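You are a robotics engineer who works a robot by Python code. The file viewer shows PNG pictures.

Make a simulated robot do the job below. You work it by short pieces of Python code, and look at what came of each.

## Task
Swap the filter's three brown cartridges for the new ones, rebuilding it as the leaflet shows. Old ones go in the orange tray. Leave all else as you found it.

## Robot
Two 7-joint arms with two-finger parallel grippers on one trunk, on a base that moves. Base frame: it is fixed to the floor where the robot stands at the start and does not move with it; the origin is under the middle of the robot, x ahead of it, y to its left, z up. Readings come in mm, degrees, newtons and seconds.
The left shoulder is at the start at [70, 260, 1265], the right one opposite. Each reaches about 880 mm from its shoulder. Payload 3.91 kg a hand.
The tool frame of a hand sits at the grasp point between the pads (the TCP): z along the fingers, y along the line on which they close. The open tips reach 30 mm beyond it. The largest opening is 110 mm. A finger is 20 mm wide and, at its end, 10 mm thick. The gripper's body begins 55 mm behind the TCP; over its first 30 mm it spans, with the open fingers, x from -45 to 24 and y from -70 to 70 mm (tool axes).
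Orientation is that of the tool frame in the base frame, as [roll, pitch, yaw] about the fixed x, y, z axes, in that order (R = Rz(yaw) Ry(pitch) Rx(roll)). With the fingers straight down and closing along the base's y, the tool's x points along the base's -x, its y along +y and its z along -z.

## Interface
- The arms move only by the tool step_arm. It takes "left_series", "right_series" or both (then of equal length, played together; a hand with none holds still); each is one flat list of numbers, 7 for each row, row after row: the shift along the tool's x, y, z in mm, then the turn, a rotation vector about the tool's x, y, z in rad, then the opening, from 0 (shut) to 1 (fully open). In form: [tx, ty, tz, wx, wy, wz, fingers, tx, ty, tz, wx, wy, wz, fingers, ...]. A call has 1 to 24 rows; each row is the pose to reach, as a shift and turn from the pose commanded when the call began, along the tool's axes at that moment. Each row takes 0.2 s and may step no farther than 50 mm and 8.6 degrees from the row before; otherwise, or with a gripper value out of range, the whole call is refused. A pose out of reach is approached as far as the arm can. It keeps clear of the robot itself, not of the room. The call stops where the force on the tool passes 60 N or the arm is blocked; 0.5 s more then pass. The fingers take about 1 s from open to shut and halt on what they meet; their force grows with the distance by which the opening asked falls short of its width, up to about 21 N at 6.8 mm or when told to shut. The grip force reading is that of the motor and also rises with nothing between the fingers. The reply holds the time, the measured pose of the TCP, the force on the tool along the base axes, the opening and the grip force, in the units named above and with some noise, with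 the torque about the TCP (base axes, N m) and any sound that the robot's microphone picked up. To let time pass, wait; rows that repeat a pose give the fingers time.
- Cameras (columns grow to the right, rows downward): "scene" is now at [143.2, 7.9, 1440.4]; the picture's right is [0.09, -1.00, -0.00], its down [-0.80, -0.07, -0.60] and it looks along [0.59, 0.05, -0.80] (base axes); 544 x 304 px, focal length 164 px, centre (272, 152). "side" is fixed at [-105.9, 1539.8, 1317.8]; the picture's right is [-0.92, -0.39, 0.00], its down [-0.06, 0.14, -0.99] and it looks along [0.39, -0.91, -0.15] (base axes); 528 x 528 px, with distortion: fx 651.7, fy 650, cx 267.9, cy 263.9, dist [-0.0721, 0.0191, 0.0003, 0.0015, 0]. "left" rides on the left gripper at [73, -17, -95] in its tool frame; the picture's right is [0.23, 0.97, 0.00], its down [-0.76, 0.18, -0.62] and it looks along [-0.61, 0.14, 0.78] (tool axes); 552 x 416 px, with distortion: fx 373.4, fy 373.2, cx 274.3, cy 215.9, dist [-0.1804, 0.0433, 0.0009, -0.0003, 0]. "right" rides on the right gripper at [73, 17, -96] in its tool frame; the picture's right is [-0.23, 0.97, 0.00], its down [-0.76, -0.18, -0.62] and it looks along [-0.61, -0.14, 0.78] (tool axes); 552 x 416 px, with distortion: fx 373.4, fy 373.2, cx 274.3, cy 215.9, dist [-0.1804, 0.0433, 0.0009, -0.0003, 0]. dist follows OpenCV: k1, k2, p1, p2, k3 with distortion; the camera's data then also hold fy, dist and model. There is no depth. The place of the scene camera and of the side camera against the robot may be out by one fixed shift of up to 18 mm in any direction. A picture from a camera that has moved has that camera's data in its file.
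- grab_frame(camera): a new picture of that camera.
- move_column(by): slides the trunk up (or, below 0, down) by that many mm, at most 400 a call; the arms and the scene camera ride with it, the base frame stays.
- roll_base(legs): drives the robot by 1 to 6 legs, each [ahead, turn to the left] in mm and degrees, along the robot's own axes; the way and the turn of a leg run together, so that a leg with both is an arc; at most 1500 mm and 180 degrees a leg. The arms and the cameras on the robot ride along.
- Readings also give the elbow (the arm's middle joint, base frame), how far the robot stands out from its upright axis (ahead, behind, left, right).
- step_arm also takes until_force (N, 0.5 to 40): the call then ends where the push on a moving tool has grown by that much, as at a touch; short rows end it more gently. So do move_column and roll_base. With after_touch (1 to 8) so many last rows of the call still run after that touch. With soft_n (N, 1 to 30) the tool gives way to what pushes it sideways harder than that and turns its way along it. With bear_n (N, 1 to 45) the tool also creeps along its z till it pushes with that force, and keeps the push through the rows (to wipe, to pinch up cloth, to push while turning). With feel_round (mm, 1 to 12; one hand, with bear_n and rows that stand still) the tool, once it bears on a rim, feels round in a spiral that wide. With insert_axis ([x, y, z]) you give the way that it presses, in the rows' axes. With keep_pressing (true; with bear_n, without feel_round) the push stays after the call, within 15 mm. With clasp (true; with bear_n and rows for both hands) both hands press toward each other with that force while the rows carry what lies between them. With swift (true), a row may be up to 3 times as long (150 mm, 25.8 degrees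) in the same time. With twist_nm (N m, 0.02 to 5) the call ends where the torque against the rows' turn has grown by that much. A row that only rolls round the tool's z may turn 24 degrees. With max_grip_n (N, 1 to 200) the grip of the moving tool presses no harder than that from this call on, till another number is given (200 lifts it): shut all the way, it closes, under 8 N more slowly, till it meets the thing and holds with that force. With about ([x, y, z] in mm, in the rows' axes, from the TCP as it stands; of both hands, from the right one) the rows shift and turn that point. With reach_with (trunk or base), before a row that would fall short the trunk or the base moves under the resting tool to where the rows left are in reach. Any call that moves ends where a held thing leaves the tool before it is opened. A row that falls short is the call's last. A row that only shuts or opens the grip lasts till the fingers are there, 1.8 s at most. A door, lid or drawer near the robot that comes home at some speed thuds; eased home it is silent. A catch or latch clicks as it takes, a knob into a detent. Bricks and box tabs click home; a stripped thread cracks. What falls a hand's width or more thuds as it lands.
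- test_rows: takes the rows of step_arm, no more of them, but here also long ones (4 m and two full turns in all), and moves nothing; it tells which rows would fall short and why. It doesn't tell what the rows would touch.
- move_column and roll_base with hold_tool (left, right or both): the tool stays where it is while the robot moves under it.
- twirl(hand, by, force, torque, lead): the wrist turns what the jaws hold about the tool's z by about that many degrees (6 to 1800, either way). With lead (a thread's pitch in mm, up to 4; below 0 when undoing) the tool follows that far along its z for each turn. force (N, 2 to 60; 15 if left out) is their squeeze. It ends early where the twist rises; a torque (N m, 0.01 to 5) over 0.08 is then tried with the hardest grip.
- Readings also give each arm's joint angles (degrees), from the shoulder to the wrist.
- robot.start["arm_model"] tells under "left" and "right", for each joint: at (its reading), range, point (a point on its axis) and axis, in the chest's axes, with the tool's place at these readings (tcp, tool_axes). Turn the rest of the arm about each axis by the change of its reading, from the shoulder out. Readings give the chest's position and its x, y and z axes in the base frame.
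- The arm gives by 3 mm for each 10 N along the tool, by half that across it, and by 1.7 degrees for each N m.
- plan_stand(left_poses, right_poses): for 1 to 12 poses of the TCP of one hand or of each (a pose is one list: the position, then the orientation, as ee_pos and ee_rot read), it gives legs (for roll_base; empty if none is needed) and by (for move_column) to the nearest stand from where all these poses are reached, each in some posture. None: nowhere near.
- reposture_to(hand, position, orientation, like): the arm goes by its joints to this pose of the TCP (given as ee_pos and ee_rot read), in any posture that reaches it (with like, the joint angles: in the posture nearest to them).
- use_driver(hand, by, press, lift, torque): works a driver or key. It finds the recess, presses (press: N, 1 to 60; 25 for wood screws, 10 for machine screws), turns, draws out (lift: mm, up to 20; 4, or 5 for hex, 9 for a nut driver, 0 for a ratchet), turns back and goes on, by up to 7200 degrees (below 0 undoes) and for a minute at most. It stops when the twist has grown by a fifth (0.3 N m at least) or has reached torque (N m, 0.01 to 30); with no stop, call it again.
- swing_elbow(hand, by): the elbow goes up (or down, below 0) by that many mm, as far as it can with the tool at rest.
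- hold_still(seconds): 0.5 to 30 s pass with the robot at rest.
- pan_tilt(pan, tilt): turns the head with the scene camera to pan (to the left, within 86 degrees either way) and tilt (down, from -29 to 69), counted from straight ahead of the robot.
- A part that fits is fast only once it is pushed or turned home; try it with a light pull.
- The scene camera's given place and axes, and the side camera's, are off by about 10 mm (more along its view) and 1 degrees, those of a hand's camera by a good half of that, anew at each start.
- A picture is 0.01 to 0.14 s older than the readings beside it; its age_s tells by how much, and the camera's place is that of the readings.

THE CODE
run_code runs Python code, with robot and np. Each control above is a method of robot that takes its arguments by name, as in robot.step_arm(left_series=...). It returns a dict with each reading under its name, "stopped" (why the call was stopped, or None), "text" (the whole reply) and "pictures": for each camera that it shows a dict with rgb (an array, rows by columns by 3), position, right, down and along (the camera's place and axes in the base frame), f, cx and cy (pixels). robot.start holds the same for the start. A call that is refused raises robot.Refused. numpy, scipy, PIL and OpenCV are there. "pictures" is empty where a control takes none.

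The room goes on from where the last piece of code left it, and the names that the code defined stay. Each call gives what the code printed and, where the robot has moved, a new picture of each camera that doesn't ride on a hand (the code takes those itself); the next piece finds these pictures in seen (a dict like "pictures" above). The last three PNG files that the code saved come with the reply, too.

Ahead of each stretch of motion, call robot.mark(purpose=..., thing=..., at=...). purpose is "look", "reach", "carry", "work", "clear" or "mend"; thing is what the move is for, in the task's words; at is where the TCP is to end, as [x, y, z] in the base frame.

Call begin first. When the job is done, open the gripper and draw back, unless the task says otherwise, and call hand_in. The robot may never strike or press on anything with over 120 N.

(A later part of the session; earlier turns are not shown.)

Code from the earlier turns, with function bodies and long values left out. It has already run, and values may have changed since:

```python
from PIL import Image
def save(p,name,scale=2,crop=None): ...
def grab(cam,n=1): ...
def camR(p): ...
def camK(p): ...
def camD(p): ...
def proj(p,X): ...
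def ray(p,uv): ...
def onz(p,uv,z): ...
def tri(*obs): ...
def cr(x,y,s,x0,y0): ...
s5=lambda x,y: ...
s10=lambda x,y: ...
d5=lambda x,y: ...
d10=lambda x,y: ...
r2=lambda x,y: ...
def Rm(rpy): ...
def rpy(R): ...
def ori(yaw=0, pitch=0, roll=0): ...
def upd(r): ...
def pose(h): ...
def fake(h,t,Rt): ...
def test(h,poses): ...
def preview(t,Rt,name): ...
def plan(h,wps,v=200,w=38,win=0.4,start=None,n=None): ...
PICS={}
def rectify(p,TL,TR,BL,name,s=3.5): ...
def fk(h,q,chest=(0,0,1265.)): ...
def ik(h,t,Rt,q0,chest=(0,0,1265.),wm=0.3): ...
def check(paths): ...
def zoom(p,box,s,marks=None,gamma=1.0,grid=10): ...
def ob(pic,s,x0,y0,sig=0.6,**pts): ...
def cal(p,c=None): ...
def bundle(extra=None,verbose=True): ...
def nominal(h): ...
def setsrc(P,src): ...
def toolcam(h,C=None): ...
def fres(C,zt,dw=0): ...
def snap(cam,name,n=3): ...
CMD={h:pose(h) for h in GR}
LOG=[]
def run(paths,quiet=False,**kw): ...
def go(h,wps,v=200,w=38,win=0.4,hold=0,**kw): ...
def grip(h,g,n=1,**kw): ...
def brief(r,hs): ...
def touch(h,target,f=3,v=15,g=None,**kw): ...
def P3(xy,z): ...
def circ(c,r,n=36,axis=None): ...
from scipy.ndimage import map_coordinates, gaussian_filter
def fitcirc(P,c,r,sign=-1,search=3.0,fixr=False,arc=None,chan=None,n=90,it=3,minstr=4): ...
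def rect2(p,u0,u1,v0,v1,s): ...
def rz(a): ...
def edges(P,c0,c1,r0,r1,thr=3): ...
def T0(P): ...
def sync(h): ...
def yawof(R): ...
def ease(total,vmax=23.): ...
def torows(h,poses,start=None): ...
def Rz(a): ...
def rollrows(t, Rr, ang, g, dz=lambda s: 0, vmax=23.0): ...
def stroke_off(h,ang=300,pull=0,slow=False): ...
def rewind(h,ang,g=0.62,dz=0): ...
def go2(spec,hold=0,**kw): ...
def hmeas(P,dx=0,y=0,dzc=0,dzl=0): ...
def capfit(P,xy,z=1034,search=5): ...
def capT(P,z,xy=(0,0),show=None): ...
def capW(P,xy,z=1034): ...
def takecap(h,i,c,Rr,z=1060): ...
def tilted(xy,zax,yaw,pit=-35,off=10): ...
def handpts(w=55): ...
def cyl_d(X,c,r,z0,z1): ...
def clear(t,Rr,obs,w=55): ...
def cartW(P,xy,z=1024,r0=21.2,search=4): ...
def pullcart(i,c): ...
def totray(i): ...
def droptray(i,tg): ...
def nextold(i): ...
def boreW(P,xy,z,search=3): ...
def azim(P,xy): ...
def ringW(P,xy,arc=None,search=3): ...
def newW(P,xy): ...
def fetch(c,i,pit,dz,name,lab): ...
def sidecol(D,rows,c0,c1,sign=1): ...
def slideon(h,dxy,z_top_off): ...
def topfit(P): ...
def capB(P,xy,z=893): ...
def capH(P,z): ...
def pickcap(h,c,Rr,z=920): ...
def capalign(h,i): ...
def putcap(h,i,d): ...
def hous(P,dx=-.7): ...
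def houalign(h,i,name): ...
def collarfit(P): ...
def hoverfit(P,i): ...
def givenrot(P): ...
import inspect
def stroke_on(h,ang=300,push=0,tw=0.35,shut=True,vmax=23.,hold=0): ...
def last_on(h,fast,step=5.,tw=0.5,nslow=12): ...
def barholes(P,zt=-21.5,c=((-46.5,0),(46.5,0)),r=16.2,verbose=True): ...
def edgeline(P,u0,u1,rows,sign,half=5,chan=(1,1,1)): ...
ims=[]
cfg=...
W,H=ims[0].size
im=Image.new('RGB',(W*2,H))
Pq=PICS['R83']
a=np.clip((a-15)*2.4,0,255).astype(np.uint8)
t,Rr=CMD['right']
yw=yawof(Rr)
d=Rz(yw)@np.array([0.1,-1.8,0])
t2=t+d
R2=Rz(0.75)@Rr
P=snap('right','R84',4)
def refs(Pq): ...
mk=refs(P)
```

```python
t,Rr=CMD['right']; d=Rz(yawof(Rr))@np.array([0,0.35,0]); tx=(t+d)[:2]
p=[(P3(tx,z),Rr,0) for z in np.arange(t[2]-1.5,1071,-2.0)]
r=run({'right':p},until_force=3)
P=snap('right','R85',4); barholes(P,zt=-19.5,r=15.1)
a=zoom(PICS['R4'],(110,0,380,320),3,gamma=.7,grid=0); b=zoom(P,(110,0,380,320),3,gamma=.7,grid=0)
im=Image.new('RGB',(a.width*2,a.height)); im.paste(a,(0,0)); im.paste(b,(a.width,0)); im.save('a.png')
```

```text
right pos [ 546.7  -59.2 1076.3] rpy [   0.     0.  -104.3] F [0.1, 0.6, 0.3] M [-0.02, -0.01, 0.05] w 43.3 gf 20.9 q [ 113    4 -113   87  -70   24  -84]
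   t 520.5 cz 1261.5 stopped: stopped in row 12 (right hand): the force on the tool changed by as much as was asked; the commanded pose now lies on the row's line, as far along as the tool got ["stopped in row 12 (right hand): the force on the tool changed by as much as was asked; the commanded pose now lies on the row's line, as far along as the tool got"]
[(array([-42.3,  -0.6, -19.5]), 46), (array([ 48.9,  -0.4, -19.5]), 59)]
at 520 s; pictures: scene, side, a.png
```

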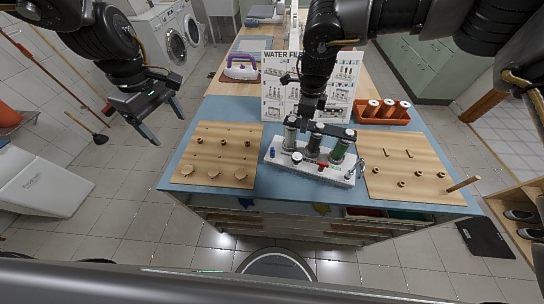

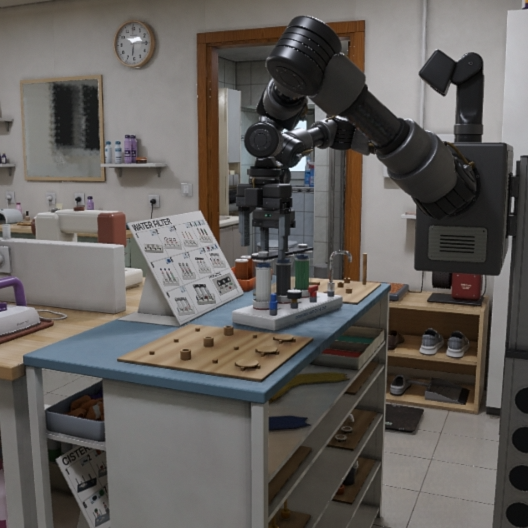

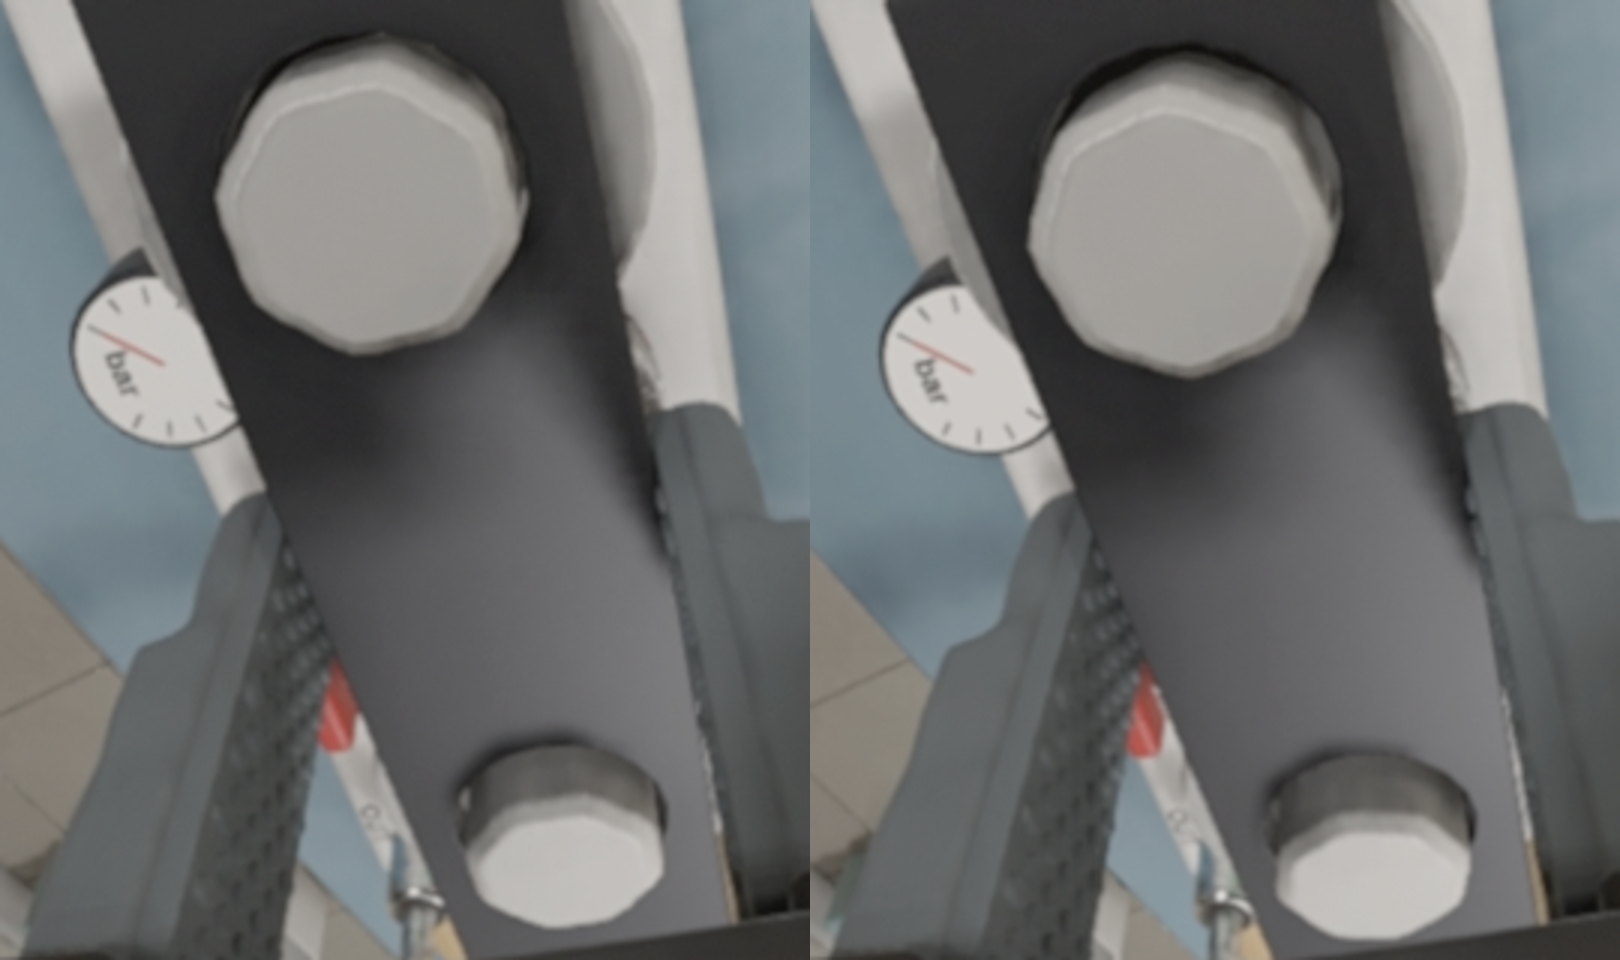

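```python
robot.mark(purpose='clear',thing='black bar',at=[420,-330,1170])
r=grip('right',0.55,2)
P=snap('right','R86',3)
sync('right'); t,Rr=CMD['right']
r=go('right',[(P3(t[:2],1110),Rr,0.55,110),(P3(t[:2]+[-6,-14],1148),Rr,0.65),(P3([420,-330],1170),ori(-90),0.8)],v=220)
S=snap('scene','S87',4); D=snap('side','D87',4); P2=snap('right','R87',3); P3_=snap('left','L87',3)
print([k for k in PICS if k[0] in 'SD'])
zoom(S,(245,85,425,200),6.5,grid=0).save('a.png')
zoom(D,(205,225,375,345),7,grid=0).save('b.png')
a=zoom(PICS['R3'],(110,0,380,320),2.5,gamma=.7,grid=0); b=zoom(P,(110,0,380,320),2.5,gamma=.7,grid=0)
im=Image.new('RGB',(a.width*2,a.height)); im.paste(a,(0,0)); im.paste(b,(a.width,0)); im.save('c.png')
```

```text
right pos [ 545.4  -57.8 1075.4] rpy [   0.     0.  -104.3] F [0.2, 0.0, -0.3] M [-0.01, 0.01, -0.01] w 60.2 gf 0.1 q [ 113    4 -113   87  -70   24  -84]
   t 521.2 cz 1261.6 stopped: None 
right pos [ 420.8 -330.8 1170.1] rpy [ -0.1   0.  -90.1] F [-0.6, 0.5, -0.4] M [0.01, 0.01, -0.02] w 87.6 gf 0.0 q [ 141   46 -125  125  -75   30 -107]
   t 524.3 cz 1261.4 stopped: None 
['S0', 'D0', 'S1', 'D1', 'D2', 'D3', 'D4', 'S2', 'D5', 'D6', 'D7', 'D8', 'D9', 'D10', 'D11', 'D12', 'D13', 'D14', 'D15', 'S47', 'S53', 'S62', 'S66', 'D66', 'S87', 'D87']
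at 524 s; pictures: scene, side, a.png, b.png, c.png
```

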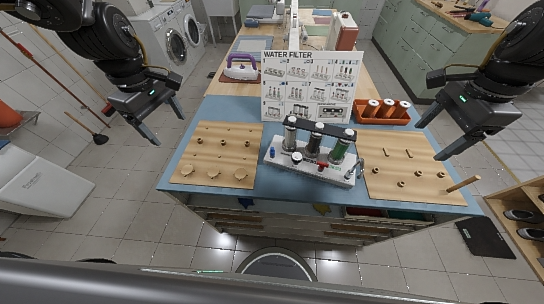

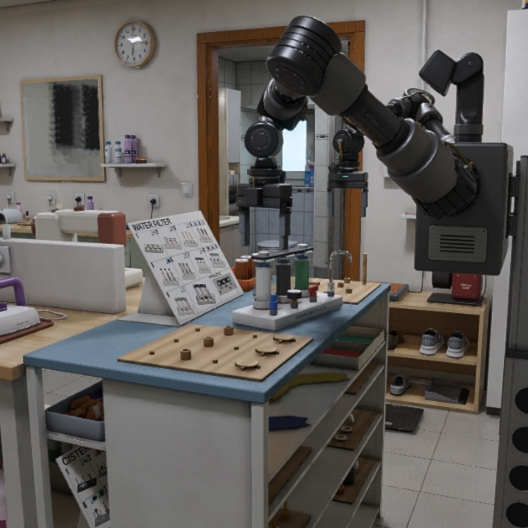

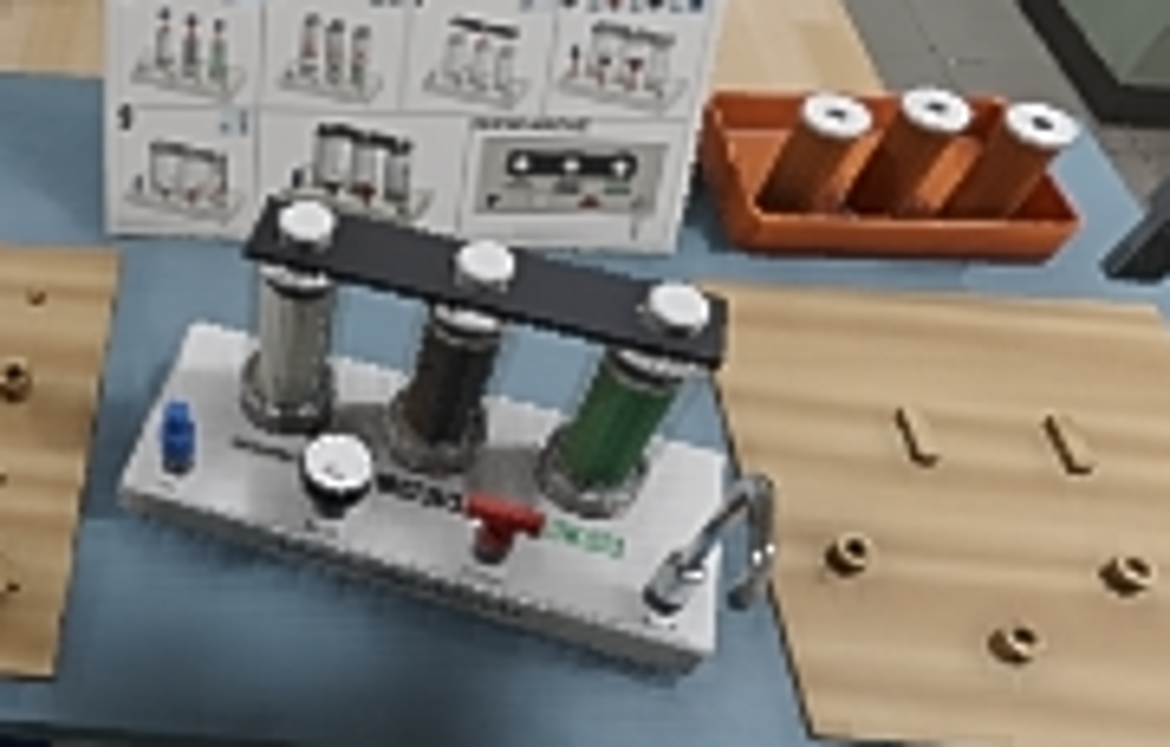

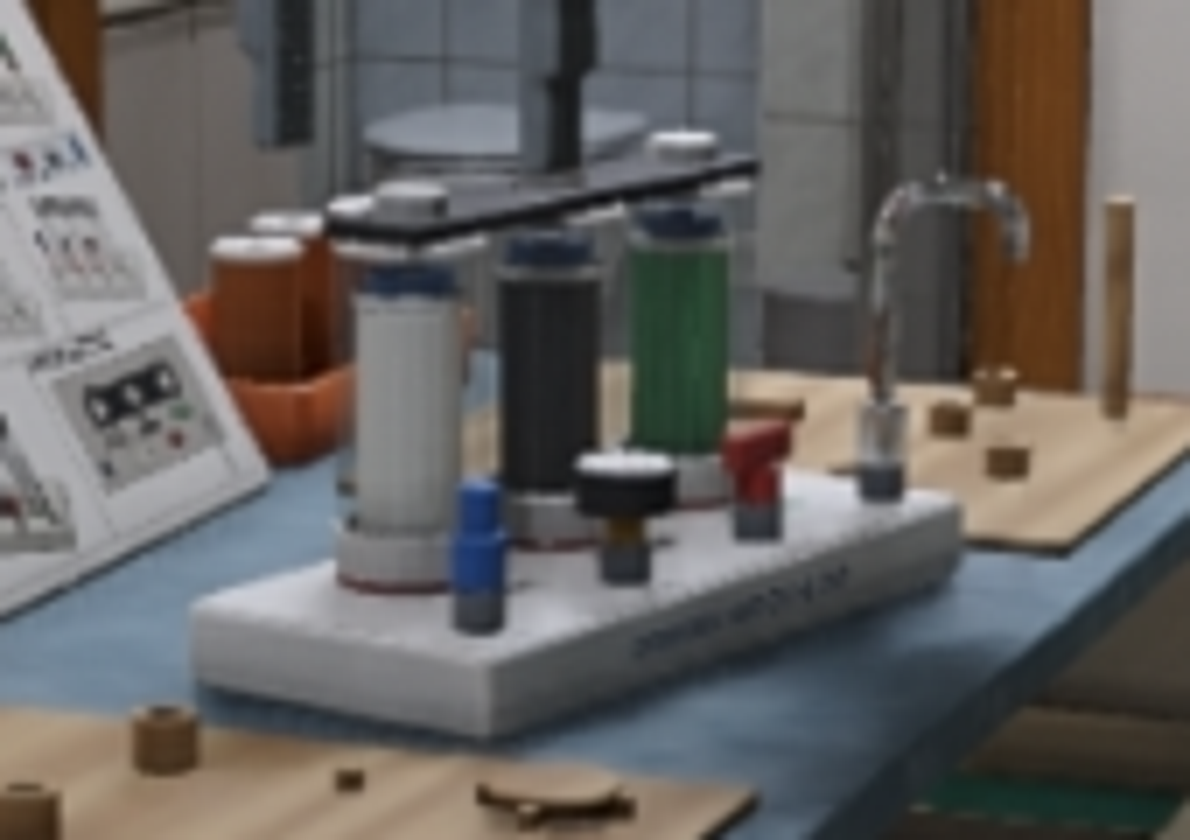

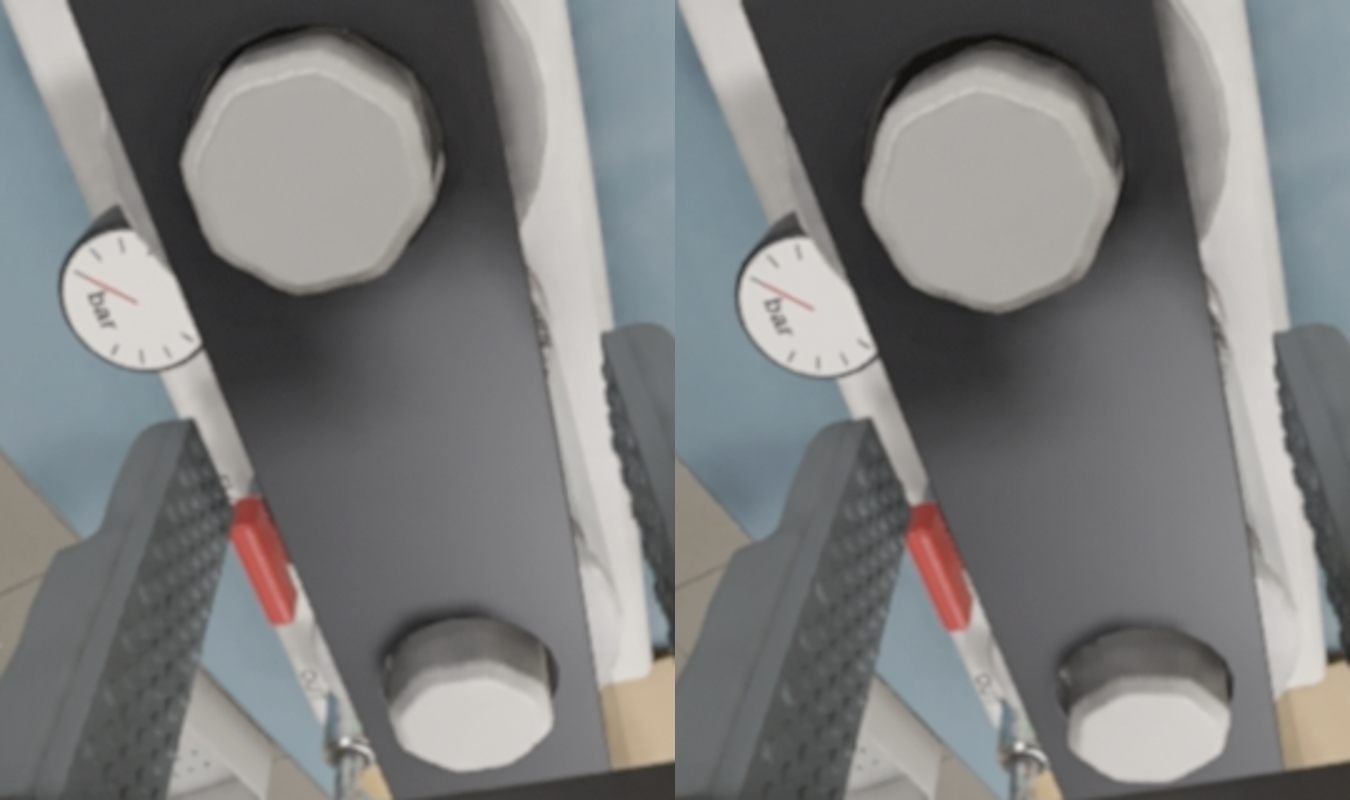

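```python
a=zoom(PICS['D0'],(215,235,375,340),7,grid=0); b=zoom(PICS['D87'],(215,235,375,340),7,grid=0)
im=Image.new('RGB',(a.width,a.height*2)); im.paste(a,(0,0)); im.paste(b,(0,a.height)); im.save('a.png')
print(PICS['S0']['position'],PICS['S1']['position'],PICS['S87']['position'])
a=zoom(PICS['S1'],(140,30,500,240),3.3,grid=0); b=zoom(PICS['S87'],(140,30,500,240),3.3,grid=0)
im=Image.new('RGB',(a.width,a.height*2)); im.paste(a,(0,0)); im.paste(b,(0,a.height)); im.save('b.png')
print([ (L['t'],l) for L in LOG for l in L['text'].split('\n') if any(w in l.lower() for w in ('sound','thud','crack','click','heard'))])
```

```text
[ 143.2    7.9 1440.4] [ 142.9    7.5 1440.1] [ 143.     7.6 1436.2]
[]
at 524 s; pictures: a.png, b.png
```

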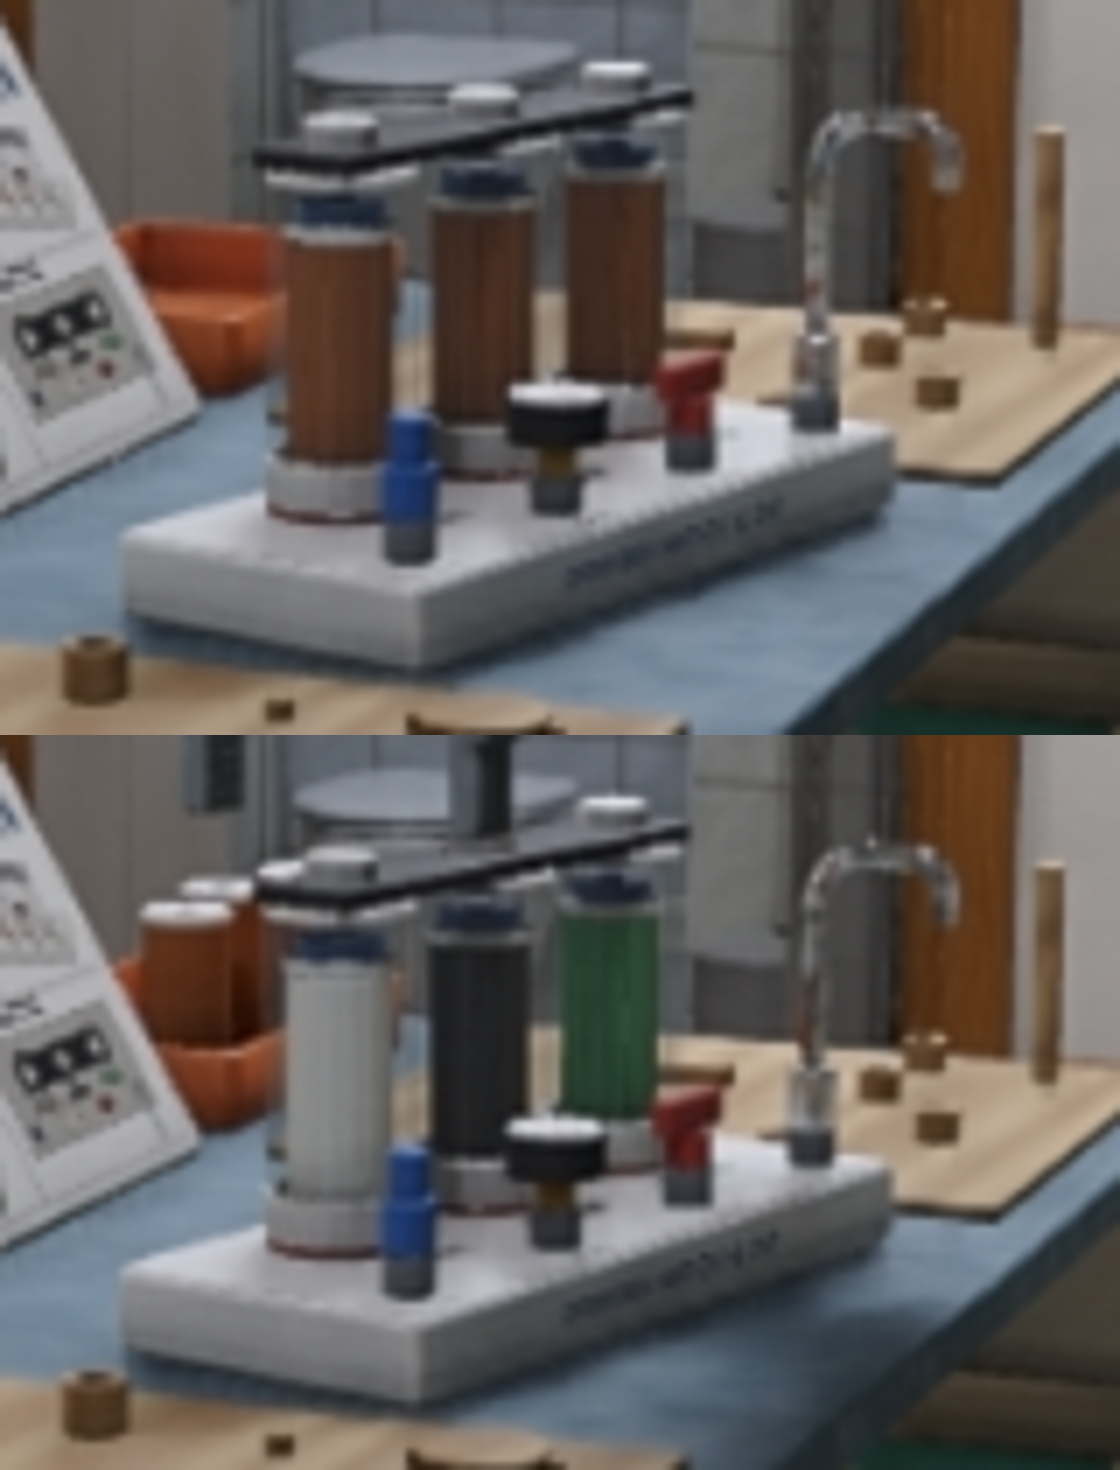

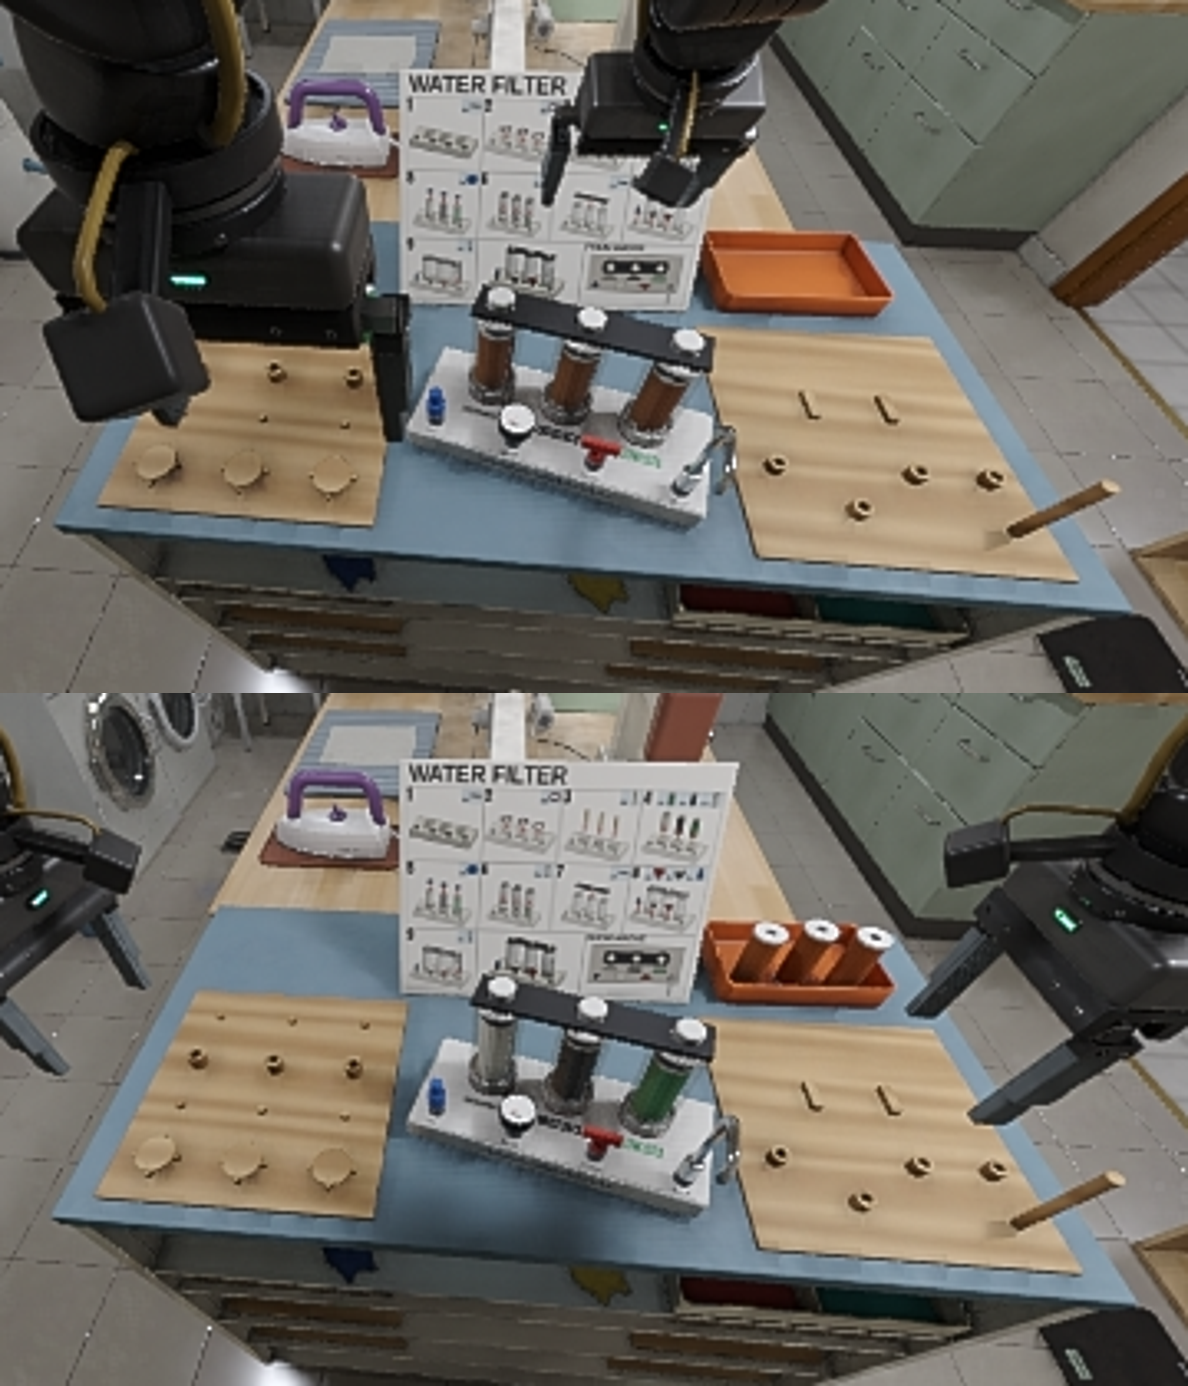

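Request:
hand_in()

```text
Handed in.
```

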